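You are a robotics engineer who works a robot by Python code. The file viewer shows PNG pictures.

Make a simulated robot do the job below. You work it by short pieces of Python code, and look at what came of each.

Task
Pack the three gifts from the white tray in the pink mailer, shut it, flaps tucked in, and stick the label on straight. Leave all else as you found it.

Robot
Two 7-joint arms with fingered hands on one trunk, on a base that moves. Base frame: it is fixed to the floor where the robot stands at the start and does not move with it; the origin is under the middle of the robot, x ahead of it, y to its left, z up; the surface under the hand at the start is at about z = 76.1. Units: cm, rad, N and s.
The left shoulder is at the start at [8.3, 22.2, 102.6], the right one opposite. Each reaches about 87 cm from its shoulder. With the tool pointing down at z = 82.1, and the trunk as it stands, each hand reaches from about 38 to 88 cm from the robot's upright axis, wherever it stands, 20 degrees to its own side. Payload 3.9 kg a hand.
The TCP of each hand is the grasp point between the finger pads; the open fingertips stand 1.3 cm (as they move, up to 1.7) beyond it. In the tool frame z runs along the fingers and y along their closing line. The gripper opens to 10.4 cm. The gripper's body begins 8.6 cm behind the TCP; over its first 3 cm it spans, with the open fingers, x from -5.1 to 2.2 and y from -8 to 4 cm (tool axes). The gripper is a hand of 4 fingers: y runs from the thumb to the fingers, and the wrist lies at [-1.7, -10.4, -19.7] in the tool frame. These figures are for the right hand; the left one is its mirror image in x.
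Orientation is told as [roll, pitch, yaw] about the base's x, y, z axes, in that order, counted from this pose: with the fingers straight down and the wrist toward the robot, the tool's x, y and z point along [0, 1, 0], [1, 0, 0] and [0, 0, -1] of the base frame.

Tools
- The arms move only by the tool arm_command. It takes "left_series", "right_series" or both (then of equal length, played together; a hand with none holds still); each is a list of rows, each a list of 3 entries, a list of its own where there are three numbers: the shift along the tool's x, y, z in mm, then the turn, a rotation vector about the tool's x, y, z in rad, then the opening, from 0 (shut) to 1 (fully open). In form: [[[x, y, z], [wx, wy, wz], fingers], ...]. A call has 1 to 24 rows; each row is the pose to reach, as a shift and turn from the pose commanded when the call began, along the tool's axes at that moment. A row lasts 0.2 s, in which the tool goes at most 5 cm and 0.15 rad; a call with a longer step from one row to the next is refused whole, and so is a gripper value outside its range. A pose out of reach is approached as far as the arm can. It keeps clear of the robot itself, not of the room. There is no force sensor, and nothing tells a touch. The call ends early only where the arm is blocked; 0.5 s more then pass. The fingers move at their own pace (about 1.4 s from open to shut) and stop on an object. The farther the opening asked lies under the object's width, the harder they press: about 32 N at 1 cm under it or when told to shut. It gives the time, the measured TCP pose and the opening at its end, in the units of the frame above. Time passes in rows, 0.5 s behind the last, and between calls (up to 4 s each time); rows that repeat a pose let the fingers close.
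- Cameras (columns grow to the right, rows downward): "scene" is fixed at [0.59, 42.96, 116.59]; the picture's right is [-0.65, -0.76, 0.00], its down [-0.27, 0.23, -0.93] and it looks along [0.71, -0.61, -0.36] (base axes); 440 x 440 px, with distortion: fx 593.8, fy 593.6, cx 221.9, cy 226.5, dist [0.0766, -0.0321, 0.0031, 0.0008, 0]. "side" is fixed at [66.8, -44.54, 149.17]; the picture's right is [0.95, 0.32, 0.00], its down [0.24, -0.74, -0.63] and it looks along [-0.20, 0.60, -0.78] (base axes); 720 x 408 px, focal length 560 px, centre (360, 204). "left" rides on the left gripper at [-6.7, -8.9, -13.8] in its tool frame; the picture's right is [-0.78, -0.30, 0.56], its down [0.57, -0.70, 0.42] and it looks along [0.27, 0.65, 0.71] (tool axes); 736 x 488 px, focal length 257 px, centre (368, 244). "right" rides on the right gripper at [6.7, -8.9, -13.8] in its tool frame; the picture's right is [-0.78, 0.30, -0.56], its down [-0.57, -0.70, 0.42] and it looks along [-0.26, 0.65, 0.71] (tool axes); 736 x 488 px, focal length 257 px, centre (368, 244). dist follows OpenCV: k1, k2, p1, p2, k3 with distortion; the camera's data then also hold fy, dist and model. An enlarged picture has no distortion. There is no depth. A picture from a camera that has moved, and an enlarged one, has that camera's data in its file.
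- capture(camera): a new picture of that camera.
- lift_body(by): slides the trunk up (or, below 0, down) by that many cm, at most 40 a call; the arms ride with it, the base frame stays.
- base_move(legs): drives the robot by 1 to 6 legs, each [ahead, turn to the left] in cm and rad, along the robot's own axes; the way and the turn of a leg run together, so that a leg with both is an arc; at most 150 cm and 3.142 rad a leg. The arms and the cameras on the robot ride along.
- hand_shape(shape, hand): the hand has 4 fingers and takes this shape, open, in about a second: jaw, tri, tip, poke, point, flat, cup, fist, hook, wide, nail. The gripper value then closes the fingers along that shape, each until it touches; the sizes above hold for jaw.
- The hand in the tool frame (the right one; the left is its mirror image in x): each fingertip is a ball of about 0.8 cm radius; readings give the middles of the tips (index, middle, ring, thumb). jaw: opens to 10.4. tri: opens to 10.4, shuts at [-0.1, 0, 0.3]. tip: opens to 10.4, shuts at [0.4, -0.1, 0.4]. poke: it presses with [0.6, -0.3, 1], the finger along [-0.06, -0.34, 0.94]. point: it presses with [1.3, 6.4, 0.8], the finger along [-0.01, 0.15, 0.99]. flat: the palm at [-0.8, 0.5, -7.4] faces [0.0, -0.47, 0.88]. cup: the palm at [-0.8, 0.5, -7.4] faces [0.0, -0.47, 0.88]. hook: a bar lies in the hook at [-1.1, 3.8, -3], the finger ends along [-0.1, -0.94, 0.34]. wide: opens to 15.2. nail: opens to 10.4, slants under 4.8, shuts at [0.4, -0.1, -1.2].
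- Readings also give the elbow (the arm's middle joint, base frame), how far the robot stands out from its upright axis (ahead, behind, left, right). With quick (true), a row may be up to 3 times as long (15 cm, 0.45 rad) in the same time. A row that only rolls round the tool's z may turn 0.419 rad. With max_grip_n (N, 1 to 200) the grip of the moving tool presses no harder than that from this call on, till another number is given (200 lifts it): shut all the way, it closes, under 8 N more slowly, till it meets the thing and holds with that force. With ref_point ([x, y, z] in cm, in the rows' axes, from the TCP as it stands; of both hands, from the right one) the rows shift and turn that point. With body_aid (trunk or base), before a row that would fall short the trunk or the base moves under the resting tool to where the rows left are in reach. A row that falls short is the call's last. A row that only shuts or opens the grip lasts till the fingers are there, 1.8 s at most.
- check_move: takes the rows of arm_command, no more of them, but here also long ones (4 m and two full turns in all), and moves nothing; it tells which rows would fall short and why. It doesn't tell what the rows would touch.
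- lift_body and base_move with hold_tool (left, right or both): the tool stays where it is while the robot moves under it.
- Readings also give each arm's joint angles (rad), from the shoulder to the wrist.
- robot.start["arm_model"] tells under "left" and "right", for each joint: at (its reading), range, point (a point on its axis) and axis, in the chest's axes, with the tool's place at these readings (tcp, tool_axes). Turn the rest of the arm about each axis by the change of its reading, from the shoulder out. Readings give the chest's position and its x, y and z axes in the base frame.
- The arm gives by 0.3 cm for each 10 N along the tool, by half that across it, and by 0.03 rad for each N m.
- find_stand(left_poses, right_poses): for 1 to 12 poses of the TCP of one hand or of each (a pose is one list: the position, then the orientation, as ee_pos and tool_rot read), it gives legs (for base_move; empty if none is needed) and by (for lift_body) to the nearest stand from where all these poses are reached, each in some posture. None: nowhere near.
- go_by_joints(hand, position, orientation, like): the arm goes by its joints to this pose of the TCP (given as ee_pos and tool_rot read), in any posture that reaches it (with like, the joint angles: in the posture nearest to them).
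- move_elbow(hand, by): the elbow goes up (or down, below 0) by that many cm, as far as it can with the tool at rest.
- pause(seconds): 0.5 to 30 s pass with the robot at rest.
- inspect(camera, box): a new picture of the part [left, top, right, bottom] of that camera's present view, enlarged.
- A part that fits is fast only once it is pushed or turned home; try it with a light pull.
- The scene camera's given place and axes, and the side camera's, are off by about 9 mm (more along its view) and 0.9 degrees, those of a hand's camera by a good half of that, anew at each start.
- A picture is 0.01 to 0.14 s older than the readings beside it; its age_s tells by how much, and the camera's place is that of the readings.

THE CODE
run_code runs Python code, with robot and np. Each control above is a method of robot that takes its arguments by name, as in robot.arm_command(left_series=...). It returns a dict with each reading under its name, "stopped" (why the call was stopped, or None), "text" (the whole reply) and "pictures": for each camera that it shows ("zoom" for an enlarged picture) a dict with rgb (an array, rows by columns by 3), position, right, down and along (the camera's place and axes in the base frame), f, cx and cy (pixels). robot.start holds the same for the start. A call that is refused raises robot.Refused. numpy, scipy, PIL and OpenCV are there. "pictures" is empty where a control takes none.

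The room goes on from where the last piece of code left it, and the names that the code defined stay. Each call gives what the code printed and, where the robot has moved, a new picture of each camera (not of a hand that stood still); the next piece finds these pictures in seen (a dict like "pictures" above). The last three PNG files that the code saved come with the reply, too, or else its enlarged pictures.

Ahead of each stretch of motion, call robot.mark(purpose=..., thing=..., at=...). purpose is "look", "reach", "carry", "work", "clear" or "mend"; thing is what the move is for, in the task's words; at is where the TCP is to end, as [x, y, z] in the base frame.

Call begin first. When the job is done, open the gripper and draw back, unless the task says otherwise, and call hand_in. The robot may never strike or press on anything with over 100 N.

Request:
begin()

```text
The code runs in /workdir/runs/start0.
t: 0.0
left_ee_pos: [53.19, 24.3, 97.01]
left_tool_rot: [0.0, -0.001, -0.002]
left_opening: 10.38
left_shape: jaw
left_fingertips: [[-1.22, 5.97, 0.31], [1.19, 6.03, 0.4], [3.46, 6.0, -0.01], [0.05, -5.88, 0.11]]
left_joint angles: [0.668, 0.775, -0.075, 2.227, 0.805, -2.009, 0.696]
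left_elbow: [26.39, 40.25, 88.96]
right_ee_pos: [53.26, -28.92, 97.31]
right_tool_rot: [-0.001, 0.0, 0.0]
right_opening: 10.36
right_shape: jaw
right_fingertips: [[1.18, 5.84, 0.35], [-1.08, 5.98, 0.43], [-3.5, 5.91, -0.01], [-0.02, -6.01, 0.05]]
right_joint angles: [0.613, 0.775, 0.054, 2.192, 0.81, -2.009, 0.564]
right_elbow: [25.37, -41.02, 87.93]
trunk travel left (down, up): [-47.5, 46.5]
robot x, y, heading: [-0.24, -0.07, 0.0]
stands out: [60.9, 23.5, 47.8, 48.5]
chest position: [-0.0, 0.01, 102.2]
chest axes: [[1.0, 0.0, -0.0002], [0.0, 1.0, 0.0], [0.0002, 0.0, 1.0]]
at 0 s; pictures: scene, right, left, side
```

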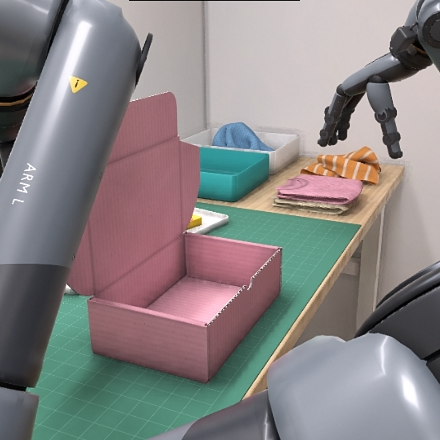

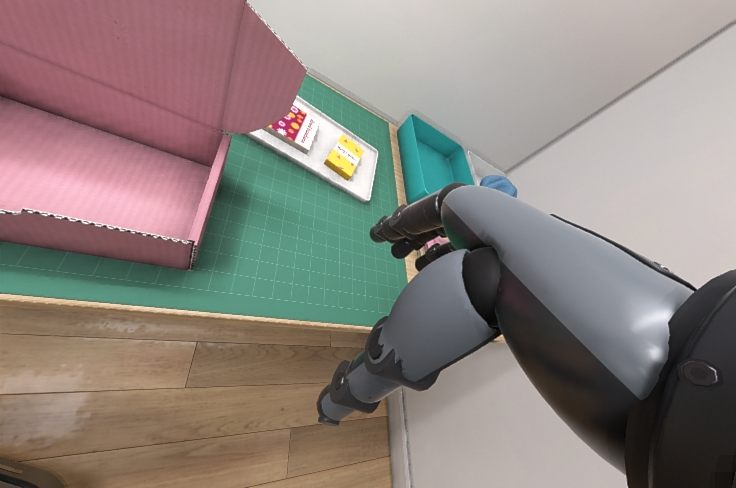

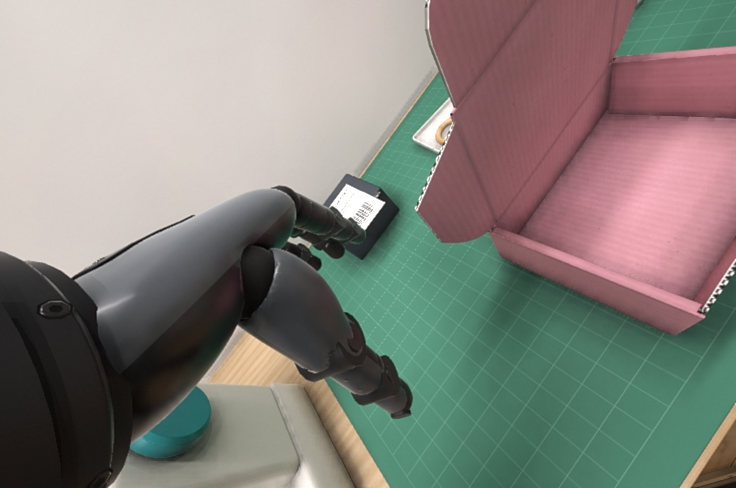

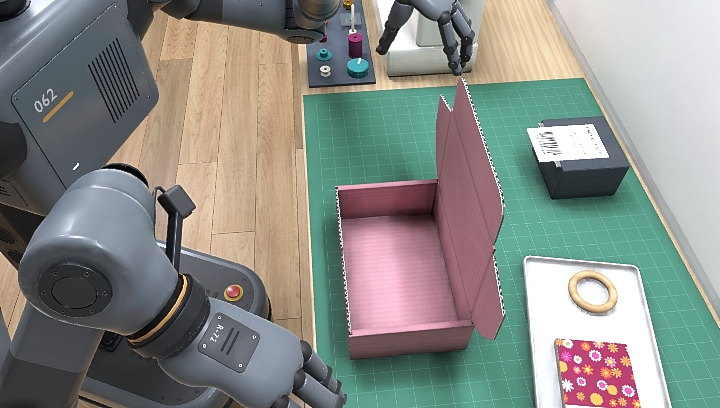

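```python
from PIL import Image
import cv2, json
print(robot.start.keys())
for k,v in robot.start['pictures'].items():
    print(k,{a:(b if a!='rgb' else b.shape) for a,b in v.items()})
print(robot.start['arm_model'])
def save(p,name):
    Image.fromarray(p['rgb']).save(name)
r=robot.inspect(camera='side',box=[310,60,550,380]); z1=r['pictures']['zoom']; print({a:(b if a!='rgb' else b.shape) for a,b in z1.items()}); print(r['text'])
r=robot.inspect(camera='side',box=[500,90,660,220]); z2=r['pictures']['zoom']
r=robot.inspect(camera='side',box=[500,240,700,408]); z3=r['pictures']['zoom']
```

```text
dict_keys(['stopped', 'text', 't', 'left_ee_pos', 'left_tool_rot', 'left_opening', 'left_shape', 'left_fingertips', 'left_joint angles', 'left_elbow', 'right_ee_pos', 'right_tool_rot', 'right_opening', 'right_shape', 'right_fingertips', 'right_joint angles', 'right_elbow', 'trunk travel left (down, up)', 'robot x, y, heading', 'stands out', 'chest position', 'chest axes', 'pictures', 'arm_model'])
scene {'position': array([  0.59,  42.96, 116.59]), 'right': array([-0.6504, -0.7596,  0.    ]), 'down': array([-0.2716,  0.2325, -0.9339]), 'along': array([ 0.7094, -0.6074, -0.3575]), 'f': 593.8, 'cx': 221.9, 'cy': 226.5, 'fy': 593.6, 'dist': array([ 0.0766, -0.0321,  0.0031,  0.0008,  0.    ]), 'model': 'radial', 'age_s': 0.092, 'rgb': (440, 440, 3)}
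right {'position': array([ 44.26, -22.35, 111.09]), 'right': array([ 0.2981, -0.7739,  0.5587]), 'down': array([-0.7005, -0.5749, -0.4227]), 'along': array([ 0.6484, -0.2654, -0.7136]), 'f': 256.6, 'cx': 368.0, 'cy': 244.0, 'age_s': 0.091, 'rgb': (488, 736, 3)}
left {'position': array([ 44.14,  17.62, 110.94]), 'right': array([-0.2966, -0.7761, -0.5566]), 'down': array([-0.7018,  0.5724, -0.4242]), 'along': array([ 0.6477,  0.2648, -0.7144]), 'f': 256.6, 'cx': 368.0, 'cy': 244.0, 'age_s': 0.104, 'rgb': (488, 736, 3)}
side {'position': array([ 66.8 , -44.54, 149.17]), 'right': array([0.9488, 0.3157, 0.    ]), 'down': array([ 0.2448, -0.7356, -0.6316]), 'along': array([-0.1994,  0.5993, -0.7753]), 'f': 560.5, 'cx': 360.0, 'cy': 204.0, 'age_s': 0.089, 'rgb': (408, 720, 3)}
{'left': {'at': [0.66881, 0.7751, -0.07435, 2.22756, 0.80442, -2.0087, 0.69656], 'range': [[-1.15192, 2.96706], [-0.40143, 2.56563], [-2.56563, 2.56563], [0.03491, 2.51327], [-2.86234, 2.86234], [-2.00713, 2.00713], [-3.00197, 3.00197]], 'point': [[6.98, 15.35, 0.01], [8.26, 22.17, 0.43], [13.04, 27.75, -4.18], [26.6, 40.07, -13.31], [32.62, 34.81, -5.31], [42.72, 26.06, 14.6], [46.03, 26.06, 10.21]], 'axis': [[0.0, -0.9553, -0.2955], [0.7845, -0.1832, 0.5924], [-0.5514, -0.6432, 0.5312], [0.2247, -0.7278, -0.648], [-0.2995, 0.5812, -0.7566], [-0.5122, -0.767, -0.3864], [-0.602, -0.0002, 0.7985]], 'slides': [False, False, False, False, False, False, False], 'tcp': [53.17, 24.39, -5.05], 'tool_axes': [[-0.0001, 1.0, 0.0002], [1.0, 0.0001, 0.0003], [0.0003, 0.0002, -1.0]]}, 'right': {'at': [0.61191, 0.77475, 0.05376, 2.19178, 0.80896, -2.00818, 0.56426], 'range': [[-1.15192, 2.96706], [-0.40143, 2.56563], [-2.56563, 2.56563], [0.03491, 2.51327], [-2.86234, 2.86234], [-2.00713, 2.00713], [-3.00197, 3.00197]],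 'point': [[6.98, -15.35, 0.01], [8.16, -22.19, 0.36], [12.6, -27.85, -4.5], [25.33, -40.66, -14.11], [31.85, -36.72, -5.75], [42.73, -30.69, 14.75], [46.04, -30.69, 10.36]], 'axis': [[0.0, -0.9553, 0.2955], [-0.8185, -0.1697, -0.5489], [0.511, -0.6518, -0.5604], [-0.3062, -0.7472, 0.5899], [0.356, 0.4848, 0.7989], [0.4275, -0.8447, 0.3221], [0.6019, 0.0001, -0.7985]], 'slides': [False, False, False, False, False, False, False], 'tcp': [53.17, -29.01, -4.9], 'tool_axes': [[-0.0006, 1.0, -0.0003], [1.0, 0.0006, 0.0002], [0.0002, -0.0003, -1.0]]}}
{'position': array([ 66.8 , -44.54, 149.17]), 'right': array([0.9488, 0.3157, 0.    ]), 'down': array([ 0.2448, -0.7356, -0.6316]), 'along': array([-0.1994,  0.5993, -0.7753]), 'f': 714.6, 'cx': 270.8, 'cy': 183.6, 'age_s': 0.089, 'rgb': (408, 720, 3)}
1.27 times; it has an f, cx and cy of its own
at 0 s; pictures: 002_zoom.png, 003_zoom.png, 004_zoom.png
```

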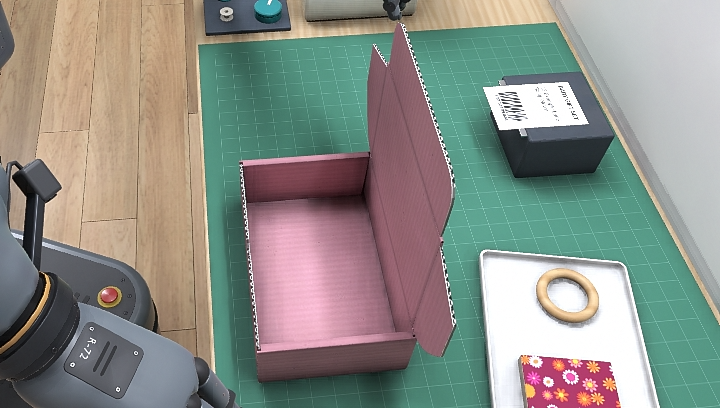

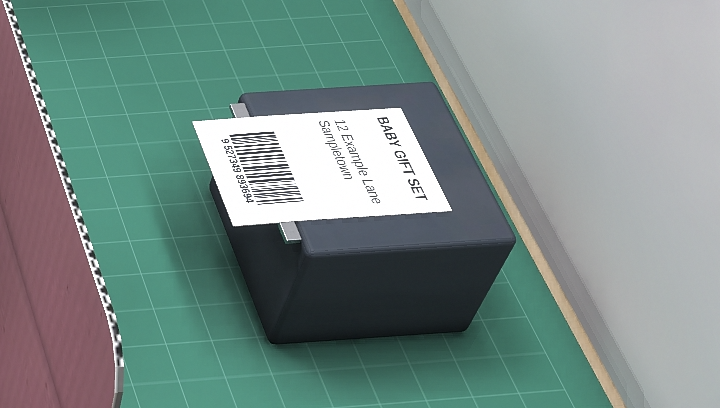

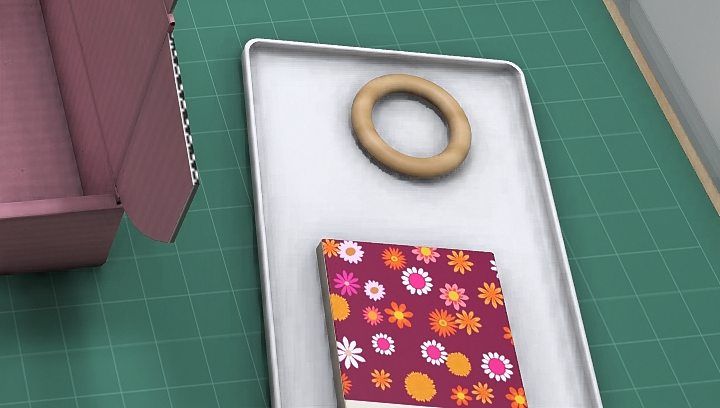

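```python
Z={}
def zoom(cam,box,name=None):
    r=robot.inspect(camera=cam,box=box); p=r['pictures']['zoom']
    if name: Z[name]=p
    return p
zoom('scene',[60,80,300,400],'s1')
zoom('right',[200,40,420,220],'r1')
zoom('left',[400,0,736,340],'l1')
```

```text
at 0 s; pictures: 005_zoom.png, 006_zoom.png, 007_zoom.png
```

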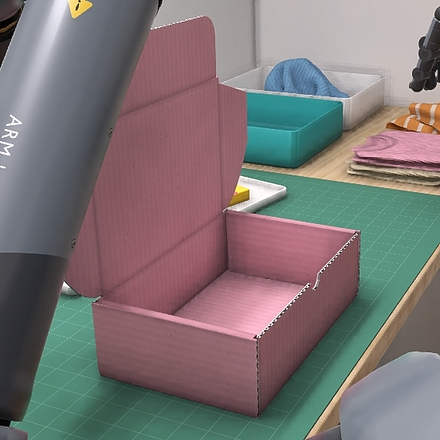

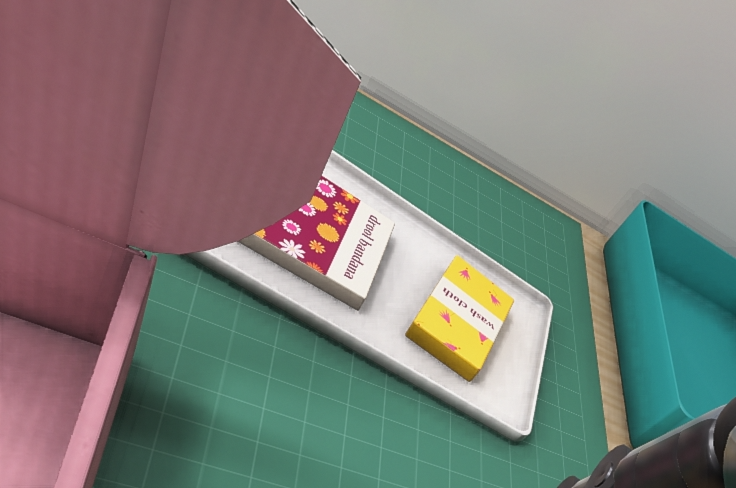

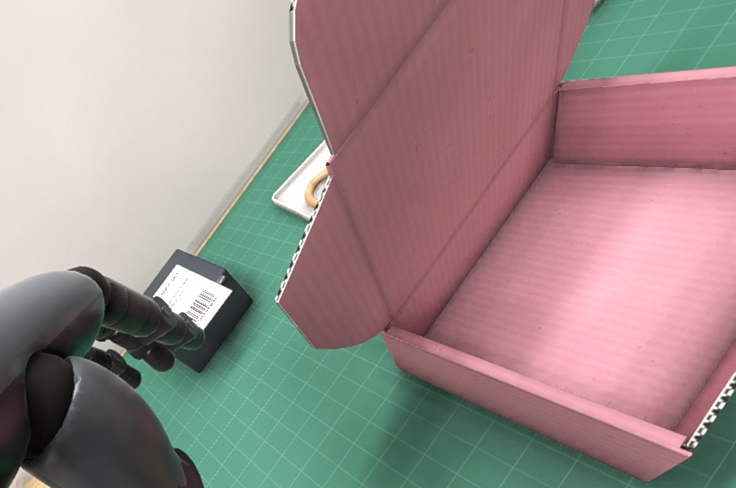

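```python
zoom('side',[400,70,560,230],'a1')
zoom('side',[320,160,460,250],'a2')
zoom('side',[330,280,520,380],'a3')
```

```text
at 0 s; pictures: 008_zoom.png, 009_zoom.png, 010_zoom.png
```

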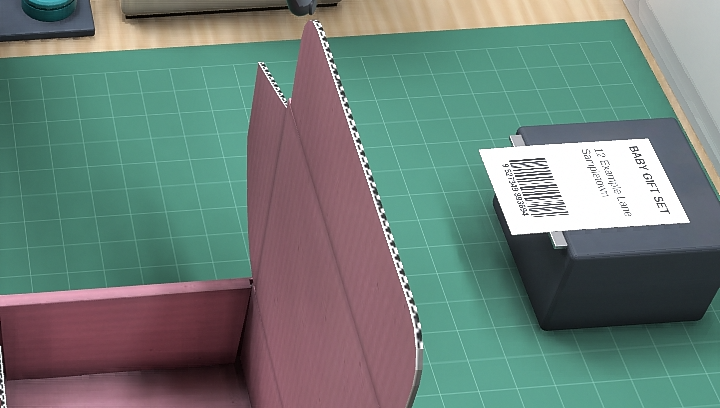

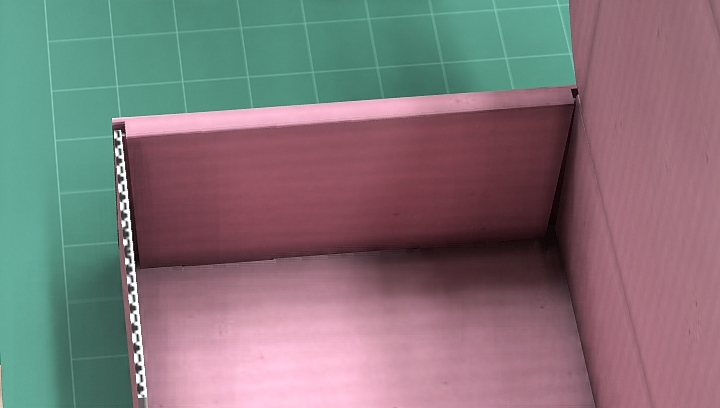

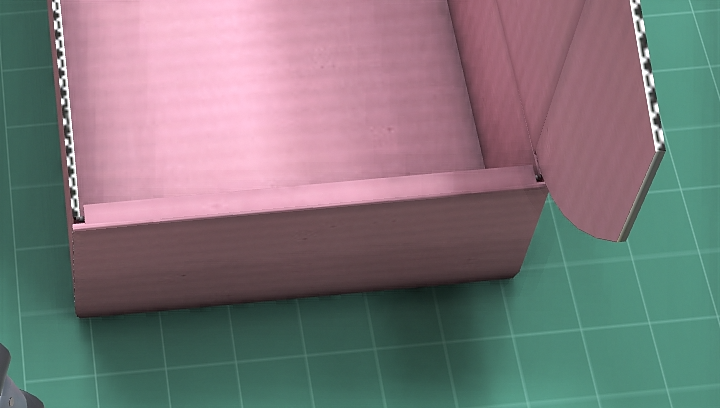

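```python
from scipy.spatial.transform import Rotation as Rot
from PIL import ImageDraw
np.set_printoptions(precision=2,suppress=True,linewidth=160)
def ray(p,u,v):
    fy=p.get('fy',p['f'])
    x=(u-p['cx'])/p['f']; y=(v-p['cy'])/fy
    if 'dist' in p and p['dist'] is not None:
        K=np.array([[p['f'],0,p['cx']],[0,fy,p['cy']],[0,0,1]])
        x,y=cv2.undistortPoints(np.array([[[u,v]]],float),K,np.array(p['dist'],float))[0,0]
    d=x*np.array(p['right'])+y*np.array(p['down'])+np.array(p['along'])
    return np.array(p['position'],float),d/np.linalg.norm(d)
def onz(p,u,v,z):
    o,d=ray(p,u,v); return o+d*(z-o[2])/d[2]
def tri(*obs):
    A=np.zeros((3,3));b=np.zeros(3);R=[]
    for p,u,v in obs:
        o,d=ray(p,u,v);M=np.eye(3)-np.outer(d,d);A+=M;b+=M@o;R.append((o,M))
    X=np.linalg.solve(A,b)
    return X,[round(float(np.linalg.norm(M@(X-o))),2) for o,M in R]
def proj(p,X):
    X=np.atleast_2d(np.array(X,float))-p['position']
    c=np.stack([X@p['right'],X@p['down'],X@p['along']],1)
    x=c[:,0]/c[:,2];y=c[:,1]/c[:,2]
    if 'dist' in p and p['dist'] is not None:
        k1,k2,p1,p2,k3=p['dist'];r2=x*x+y*y;g=1+k1*r2+k2*r2**2+k3*r2**3
        x,y=x*g+2*p1*x*y+p2*(r2+2*x*x),y*g+p1*(r2+2*y*y)+2*p2*x*y
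    return np.stack([x*p['f']+p['cx'],y*p.get('fy',p['f'])+p['cy']],1)
def show(p,name,box=None,s=2,step=20,pts=None,lines=None,grid=True,gain=1.0):
    im=p['rgb']
    if gain!=1: im=np.clip(im.astype(float)*gain,0,255).astype(np.uint8)
    im=Image.fromarray(im)
    if box is None: box=[0,0,im.width,im.height]
    im=im.crop(box).resize((int((box[2]-box[0])*s),int((box[3]-box[1])*s)),Image.BICUBIC)
    d=ImageDraw.Draw(im,'RGBA')
    T=lambda u,v:((u-box[0])*s,(v-box[1])*s)
    if grid:
        for u in range(-(-box[0]//step)*step,box[2],step):
            d.line([T(u,box[1]),T(u,box[3])],fill=(0,255,255,50));d.text((T(u,0)[0]+1,1),str(u),fill=(255,255,0,255))
        for v in range(-(-box[1]//step)*step,box[3],step):
            d.line([T(box[0],v),T(box[2],v)],fill=(0,255,255,50));d.text((1,T(0,v)[1]+1),str(v),fill=(255,255,0,255))
    if pts is not None:
        for u,v in proj(p,pts):
            a,b=T(u,v);d.ellipse([a-3,b-3,a+3,b+3],outline=(255,0,0,255))
    if lines is not None:
        for L in lines:
            d.line([T(*q) for q in proj(p,L)],fill=(255,255,0,220),width=1)
    im.save(name)
S=robot.start['pictures']
show(S['side'],'a.png',[300,0,720,408],2.5)
show(S['left'],'b.png',[300,0,736,360],2.5)
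show(S['right'],'c.png',[0,0,430,340],2.5)
```

```text
at 0 s; pictures: a.png, b.png, c.png
```

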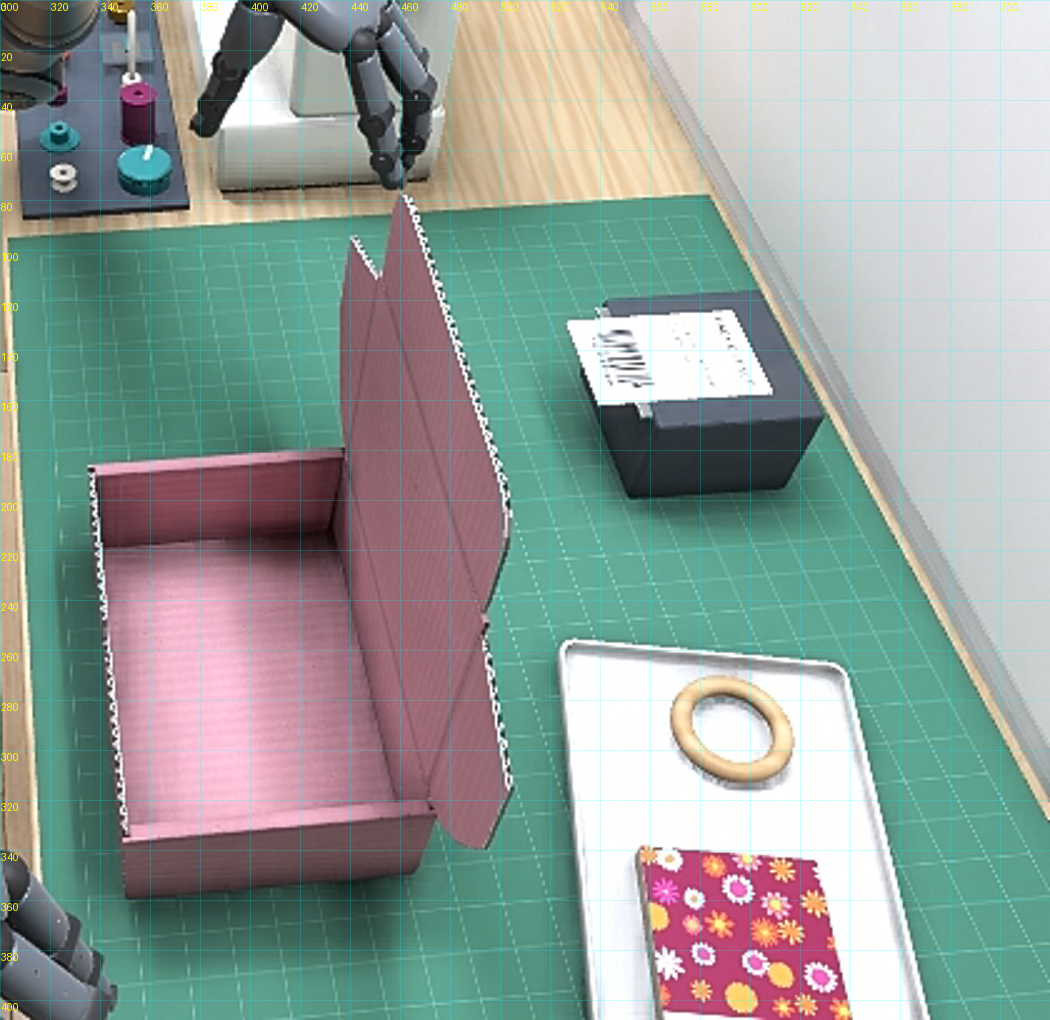

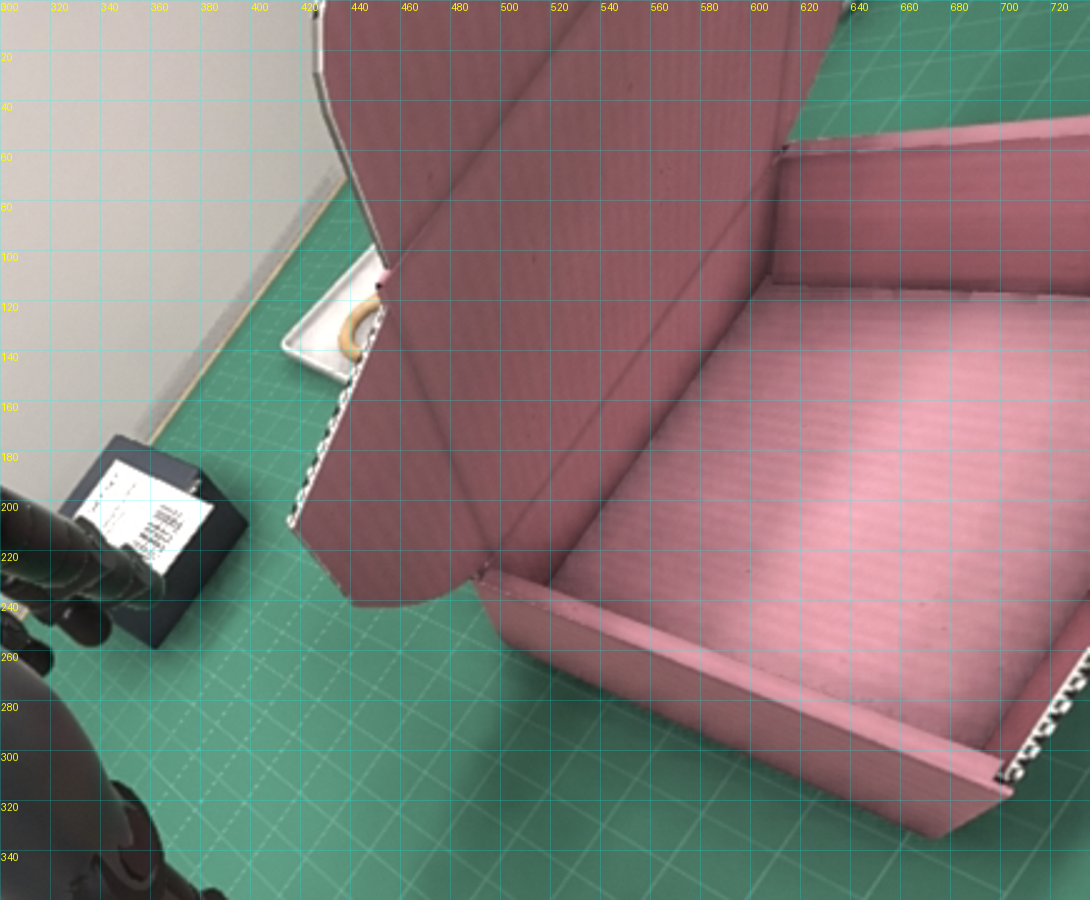

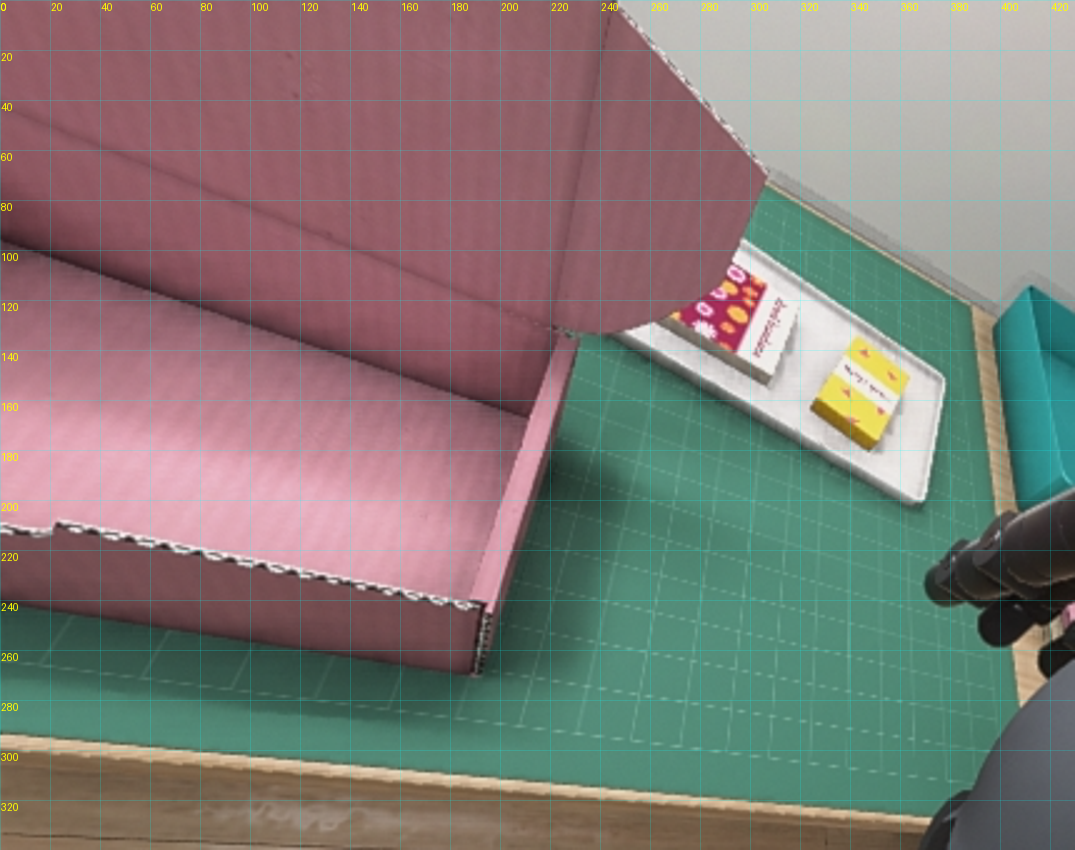

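```python
show(S['scene'],'a.png',[60,80,420,400],3)
def tips(r,h):
    p=np.array(r[h+'_ee_pos']);R=Rt(r[h+'_tool_rot'])
    return p+np.array(r[h+'_fingertips'])@R.T
R0=np.array([[0,1,0],[1,0,0],[0,0,-1]],float).T
def Rt(rpy): return Rot.from_euler('xyz',rpy).as_matrix()@R0
st=robot.start
T=np.vstack([tips(st,'left'),tips(st,'right')]);print(T)
p=zoom('side',[360,0,500,90],'f1'); show(p,'b.png',s=1.5,step=50,pts=T)
p=zoom('scene',[300,60,420,180],'f2'); show(p,'c.png',s=2,step=50,pts=T)
```

```text
[[ 59.16  23.07  96.71]
 [ 59.22  25.48  96.62]
 [ 59.2   27.75  97.03]
 [ 47.31  24.36  96.89]
 [ 59.1  -27.74  96.96]
 [ 59.24 -30.    96.88]
 [ 59.17 -32.42  97.32]
 [ 47.25 -28.94  97.26]]
at 0 s; pictures: a.png, b.png, c.png
```

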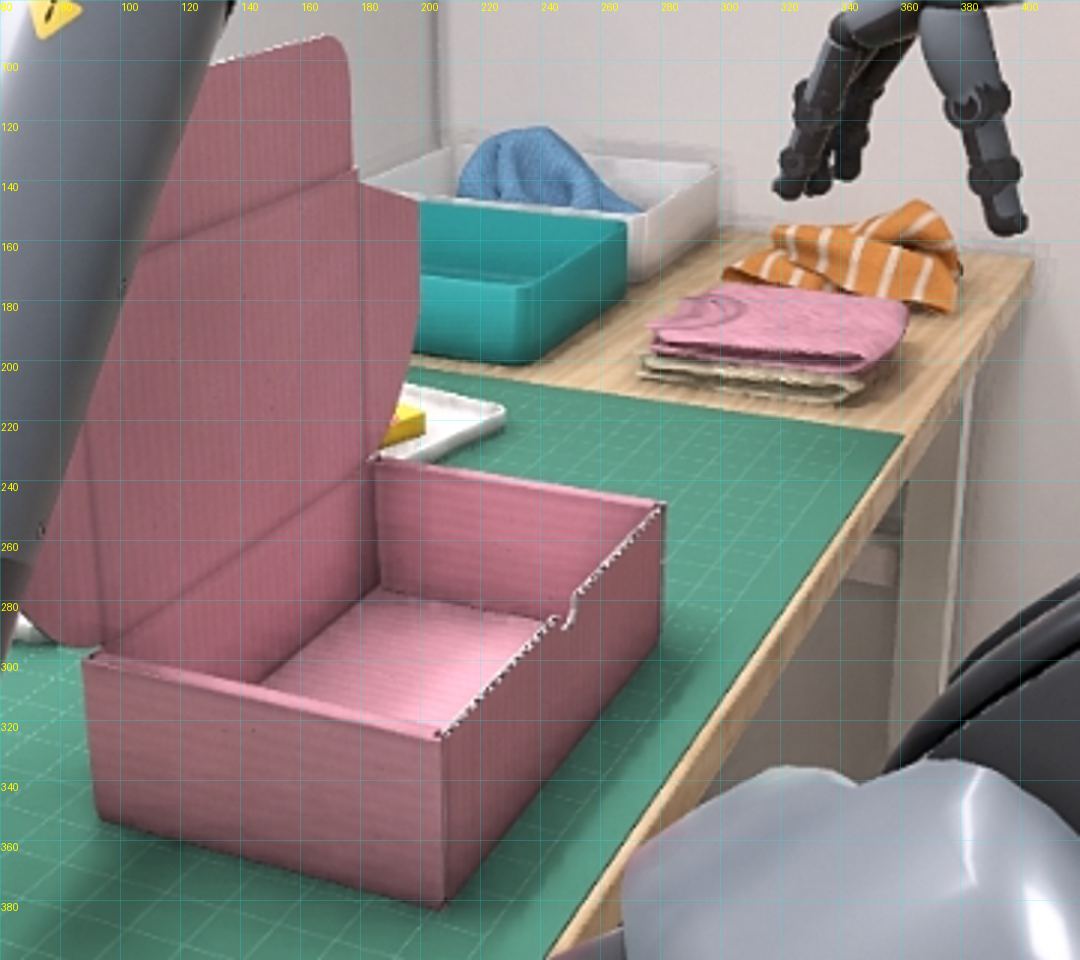

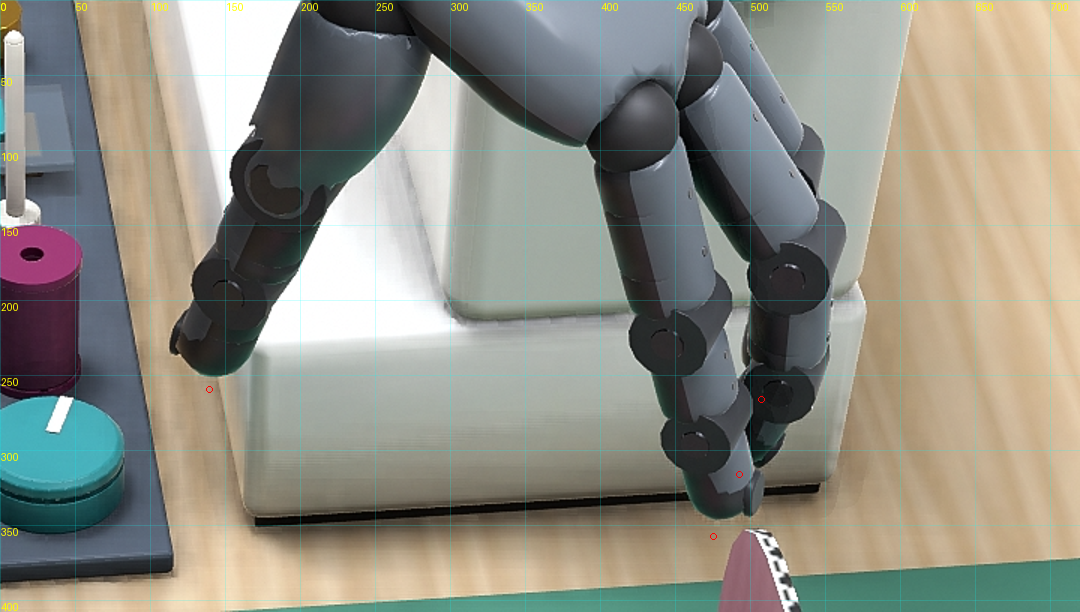

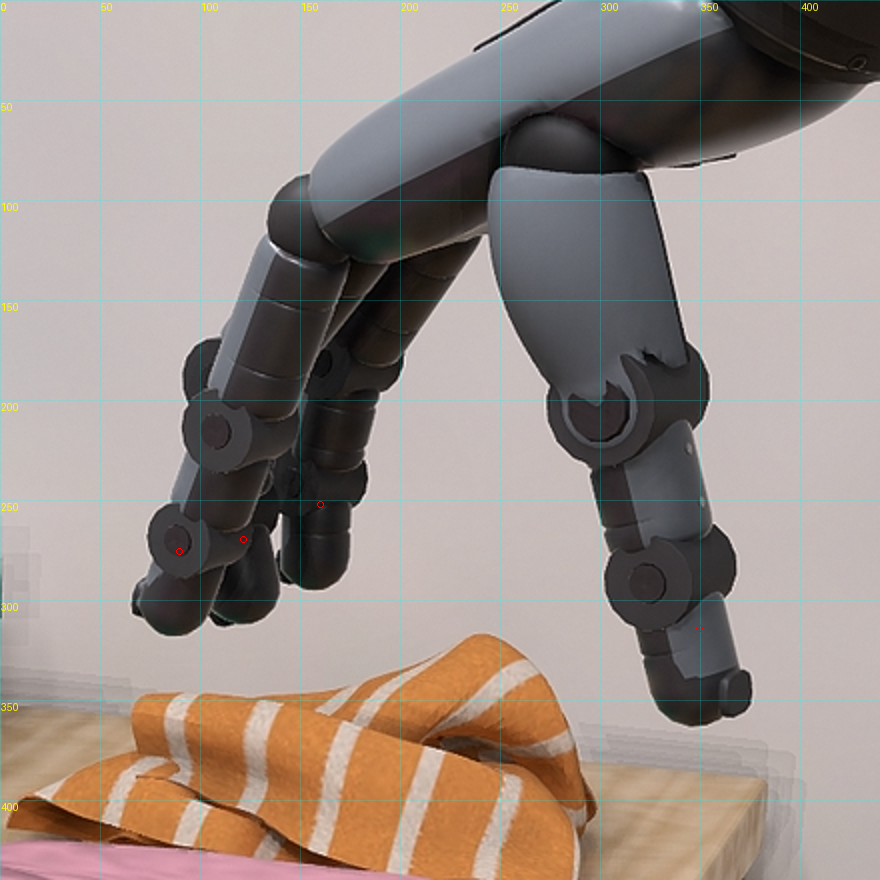

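```python
p=zoom('right',[290,190,470,440],'rf'); show(p,'a.png',s=1.5,step=50,pts=T[4:],gain=1.6)
p=zoom('left',[270,190,450,440],'lf'); show(p,'b.png',s=1.5,step=50,pts=T[:4],gain=1.6)
p=zoom('left',[310,160,440,270],'ll'); show(p,'c.png',s=1.5,step=50)
```

```text
at 0 s; pictures: a.png, b.png, c.png
```

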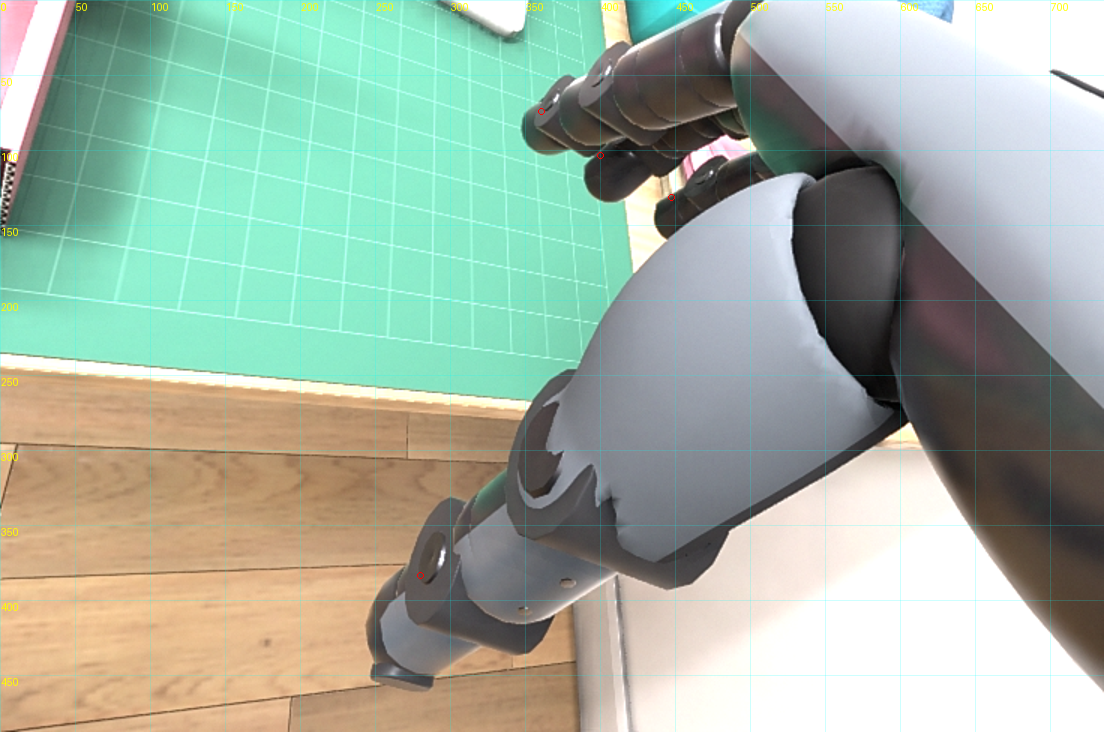

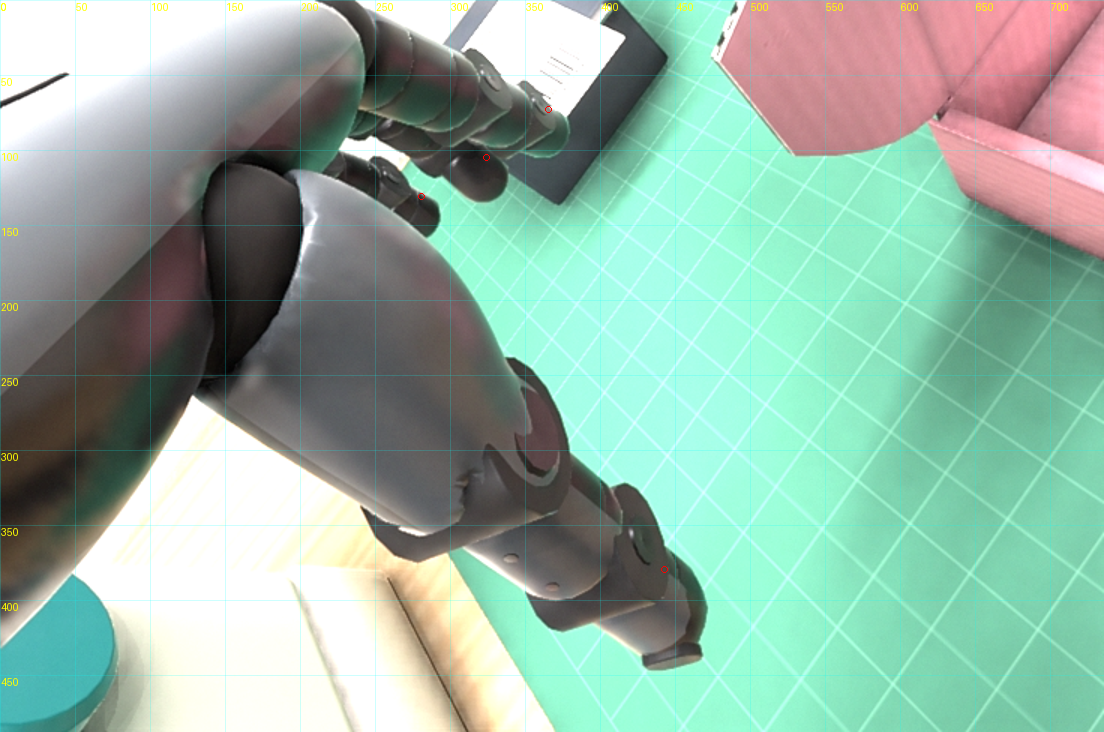

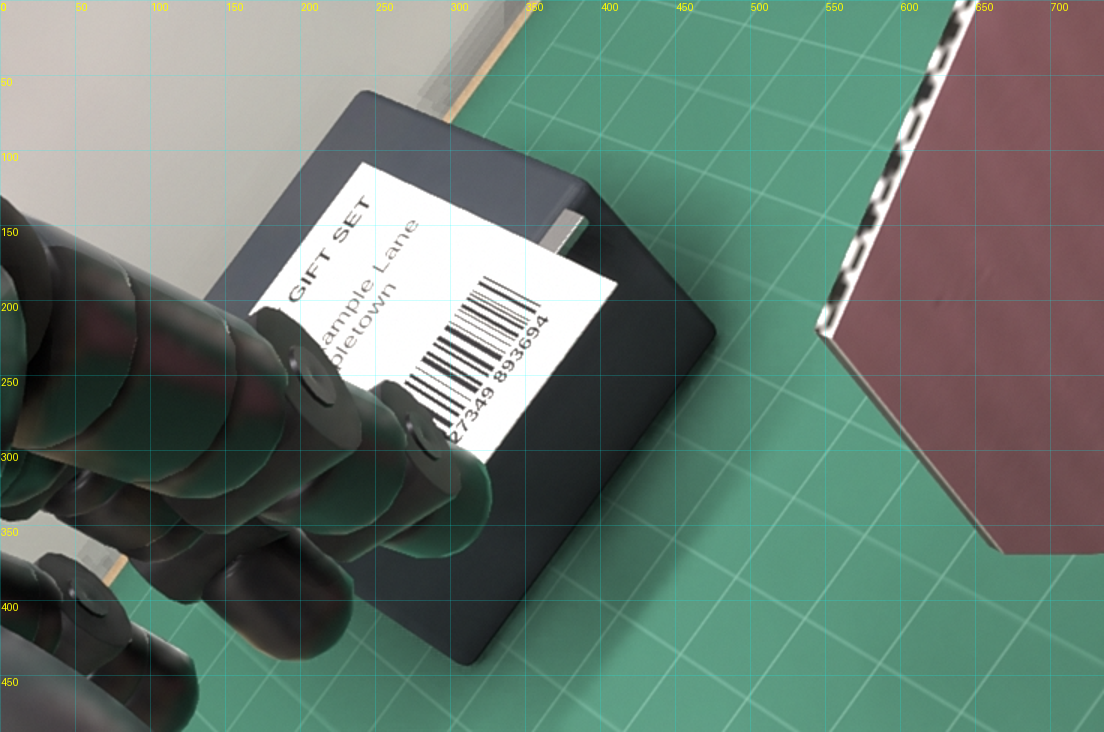

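```python
p=zoom('right',[240,90,400,210],'rt'); show(p,'a.png',s=1.5,step=50)
p=zoom('right',[140,110,280,290],'rb'); show(p,'b.png',s=1.5,step=50)
p=zoom('left',[470,190,736,350],'lb'); show(p,'c.png',s=1.5,step=50)
```

```text
at 0 s; pictures: a.png, b.png, c.png
```

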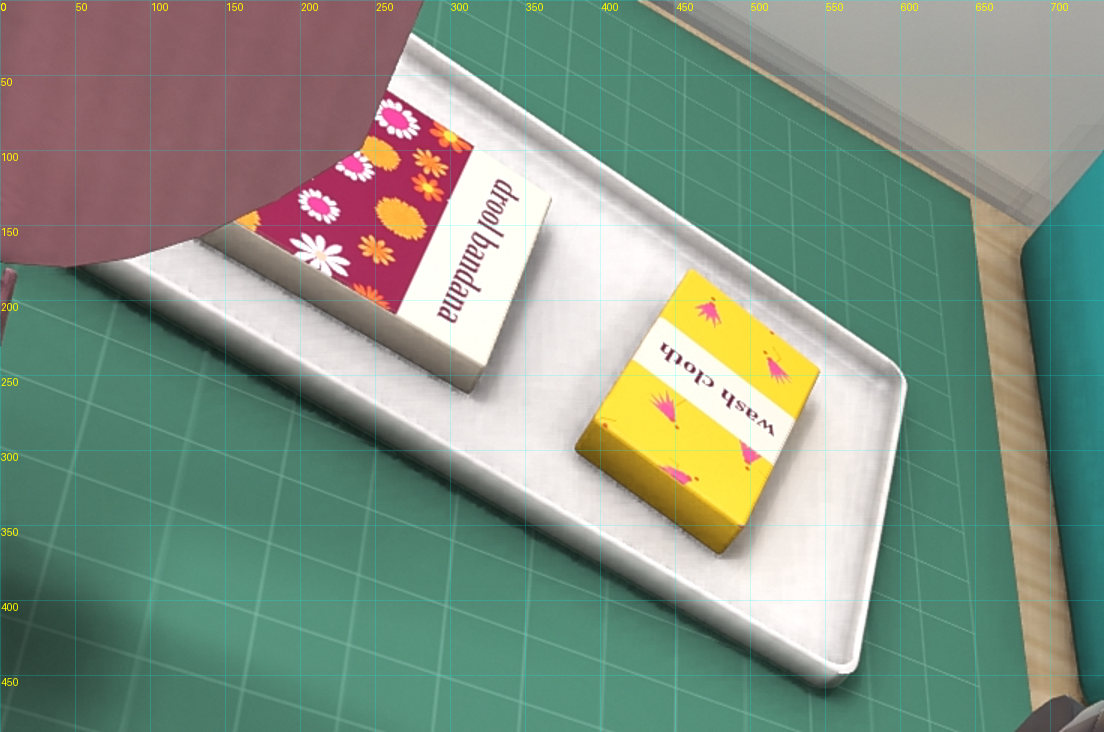

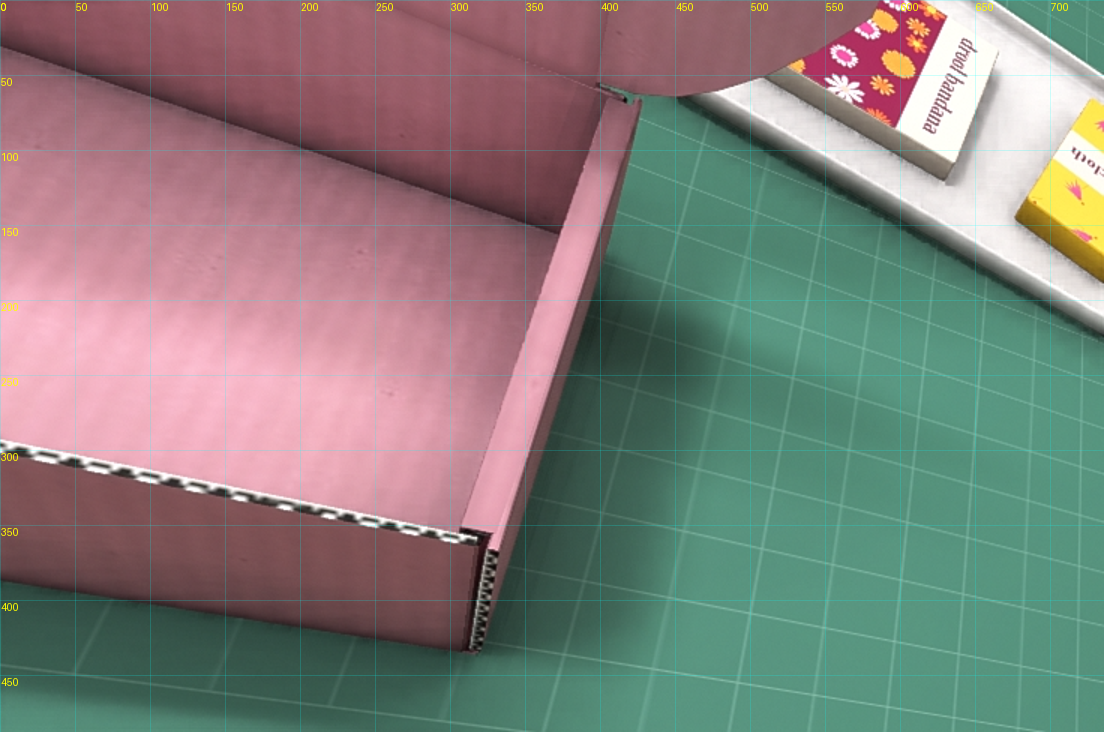

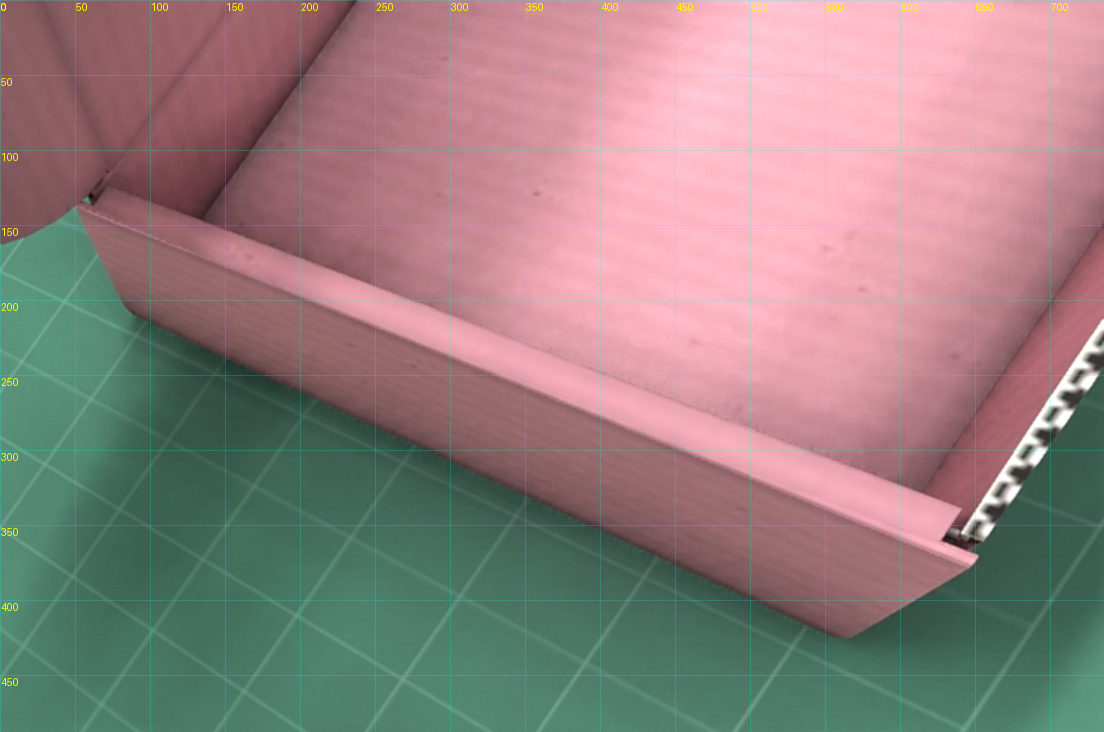

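```python
from scipy.optimize import least_squares
Z['z2']=z2;Z['z3']=z3
for k in S: Z[k]=S[k]
camof={'side':'side','scene':'scene','left':'left','right':'right','a1':'side','a2':'side','a3':'side','z2':'side','z3':'side','f1':'side','f2':'scene','s1':'scene','rf':'right','lf':'left','ll':'left','rt':'right','rb':'right','lb':'left','r1':'right','l1':'left'}
cams=['side','scene','left','right']
def corr(p,c):
    q=dict(p);M=np.stack([p['right'],p['down'],p['along']],1)
    q['position']=np.array(p['position'])+M@c[:3]
    M2=M@Rot.from_rotvec(c[3:]).as_matrix()
    q['right'],q['down'],q['along']=M2.T
    return q
OB=[('a2','FLt',112,118),('a2','BLt',577,86),('a3','FRt',72,227),('a3','BRt',547,185),('a3','FRb',76,318),('a3','BRb',519,278),
('scene','FLt',207,326.5),('scene','FLb',207.5,383.5),('scene','BLt',87.7,300),('scene','BLb',93,353.5),('scene','FRt',281.3,247.5),('scene','FRb',280.3,293),
('lb','FLt',652,373),('lb','FLb',565,426),('lb','BLt',51,137),('lb','BLb',85,209),
('rb','FRt',332,367),('rb','FRb',319,436),('rb','BRt',427,66),
('a1','WL',260,62),('ll','WL',546,220),('a3','WR',660,150),('right','WR',307,70),('scene','WR',199.5,147),
('z2','LabNR',232,225),('ll','LabNR',411,189),('z2','LabFR',452,211),('ll','LabFR',241,108),
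('z2','DspNRb',268,343),('ll','DspNRb',478,221),('z2','DspFRt',517,239),('ll','DspFRt',243,60),
('z3','daisy',349,351),('rt','daisy',213,169),('z3','sun',420,386),('rt','sun',267,145),('z3','pinkfl',497,366),('rt','pinkfl',264,79),
('z3','trayFL',520,62),('left','trayFL',413,138),
('rt','trayNR',568,447),('scene','trayNR',229,216),
('rt','YNRt',495,350),('scene','YNRt',201.5,218.5),
('scene','matNR',361.5,225),
]
known={'lth':T[3],'lin':T[0],'lmi':T[1],'lri':T[2],'rin':T[4],'rmi':T[5],'rri':T[6],'rth':T[7]}
FO=[('f1','lth',143,226),('f1','lin',480,322),('f2','rin',87,300),('f2','rmi',122,295),('f2','rri',158,277),('f2','rth',347,341)]
FH=[('rf','rin',366,84),('rf','rmi',407,116),('rf','rri',453,142),('rf','rth',274,420),('lf','lin',361,87),('lf','lmi',320,115),('lf','lri',276,141),('lf','lth',445,410)]
def boxpts(b):
    cx,cy,yaw,W,L,H,z0=b;R=Rot.from_euler('z',yaw).as_matrix();o={}
    for a,sx in(('F',-1),('B',1)):
        for c,sy in(('L',1),('R',-1)):
            for d,z in(('t',H),('b',0)): o[a+c+d]=np.array([cx,cy,z0])+R@np.array([sx*W/2,sy*L/2,z])
    return o
def BA(OB,usehand):
    OB=[o for o in OB if sum(1 for q in OB if q[1]==o[1])>1 or o[1] in boxpts([0]*7)]
    free=sorted({o[1] for o in OB}-set(boxpts([0]*7)))
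    X0=[tri(*[(Z[o[0]],o[2],o[3]) for o in OB if o[1]==n])[0] for n in free]
    x0=np.concatenate([np.zeros(24),[55,-2,0,15,25,7,76.1],np.ravel(X0)])
    def un(x):
        C={c:x[6*i:6*i+6] for i,c in enumerate(cams)};P=boxpts(x[24:31]);P.update({n:x[31+3*i:34+3*i] for i,n in enumerate(free)});P.update(known);return C,P
    def res(x,v=False):
        C,P=un(x);r=[]
        for L,sg in((OB,0.08),(FO,0.15),(FH if usehand else [],0.2)):
            for im,n,u,w in L:
                p=corr(Z[im],C[camof[im]]);e=(proj(p,P[n])[0]-[u,w])/p['f']*np.linalg.norm(P[n]-p['position'])
                if v and np.abs(e).max()>0.12:print(im,n,e)
                r+=list(e/sg)
        for c in cams:
            k=1 if c in('side','scene') else .55
            r+=list(C[c][:3]/(k*np.array([.5,.5,.8])))+list(C[c][3:]/(k*.009))
        r.append((x[30]-76.1)/.1);r.append((P['DspNRb'][2]-x[30])/.1)
        return np.array(r)
    s=least_squares(res,x0,loss='soft_l1',f_scale=2);res(s.x,True);C,P=un(s.x)
    print('cost',s.cost)
    for c in cams:print(c,C[c][:3],np.degrees(C[c][3:]))
    print('box',s.x[24:31],np.degrees(s.x[26]))
    for n in P:
        if n not in known: print(n,P[n])
    return C,P,s.x[24:31]
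C0,P0,b0=BA(OB,False)
C1,P1,b1=BA(OB,True)
```

```text
left trayFL [-0.14 -0.03]
f2 rth [-0.05 -0.16]
cost 20.316021078991202
side [0.29 0.48 0.03] [-0.4  -0.21 -0.19]
scene [-0.03 -0.21 -0.6 ] [ 0.53 -0.08  0.49]
left [ 0.12 -0.18  0.12] [ 0.43 -0.11 -0.28]
right [-0.09 -0.35  0.4 ] [-0.02 -0.34  0.03]
box [58.04 -1.07  0.43 16.07 24.97  7.4  76.14] 24.462020580764356
FLt [45.56  6.96 83.54]
FLb [45.56  6.96 76.14]
FRt [ 55.9  -15.76  83.54]
FRb [ 55.9  -15.76  76.14]
BLt [60.19 13.62 83.54]
BLb [60.19 13.62 76.14]
BRt [70.53 -9.11 83.54]
BRb [70.53 -9.11 76.14]
DspFRt [88.36 26.05 83.25]
DspNRb [78.39 21.71 76.16]
LabFR [85.12 26.87 83.48]
LabNR [74.59 22.28 83.44]
WL [58.05 18.29 95.94]
WR [ 72.54 -13.93  96.06]
YNRt [ 86.69 -25.21  77.74]
daisy [ 83.71 -10.69  78.1 ]
pinkfl [91.14 -9.04 78.19]
sun [ 87.4  -11.37  78.12]
trayFL [92.02 11.63 77.3 ]
trayNR [ 84.87 -30.86  77.37]
left trayFL [-0.15 -0.04]
f2 rth [-0.   -0.15]
rf rth [ 0.19 -0.2 ]
lf lth [-0.22 -0.27]
cost 24.752229148480062
side [ 0.38  0.55 -0.01] [-0.41 -0.22 -0.21]
scene [-0.05 -0.25 -0.43] [ 0.54 -0.07  0.54]
left [ 0.15 -0.35  0.19] [ 0.41 -0.09 -0.23]
right [ 0.03 -0.48  0.58] [-0.07 -0.45 -0.05]
box [58.16 -1.15  0.43 16.05 24.95  7.4  76.16] 24.463170524199956
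FLt [45.69  6.88 83.55]
FLb [45.69  6.88 76.16]
FRt [ 56.03 -15.83  83.55]
FRb [ 56.03 -15.83  76.16]
BLt [60.3  13.53 83.55]
BLb [60.3  13.53 76.16]
BRt [70.63 -9.18 83.55]
BRb [70.63 -9.18 76.16]
DspFRt [88.43 25.94 83.29]
DspNRb [78.48 21.62 76.19]
LabFR [85.19 26.76 83.52]
LabNR [74.67 22.17 83.48]
WL [58.15 18.19 95.97]
WR [ 72.63 -14.    96.06]
YNRt [ 86.66 -25.2   77.8 ]
daisy [ 83.82 -10.71  78.05]
pinkfl [91.27 -9.05 78.1 ]
sun [ 87.53 -11.39  78.04]
trayFL [92.1  11.54 77.32]
trayNR [ 84.84 -30.82  77.45]
at 0 s; pictures: none, as the robot has not moved
```

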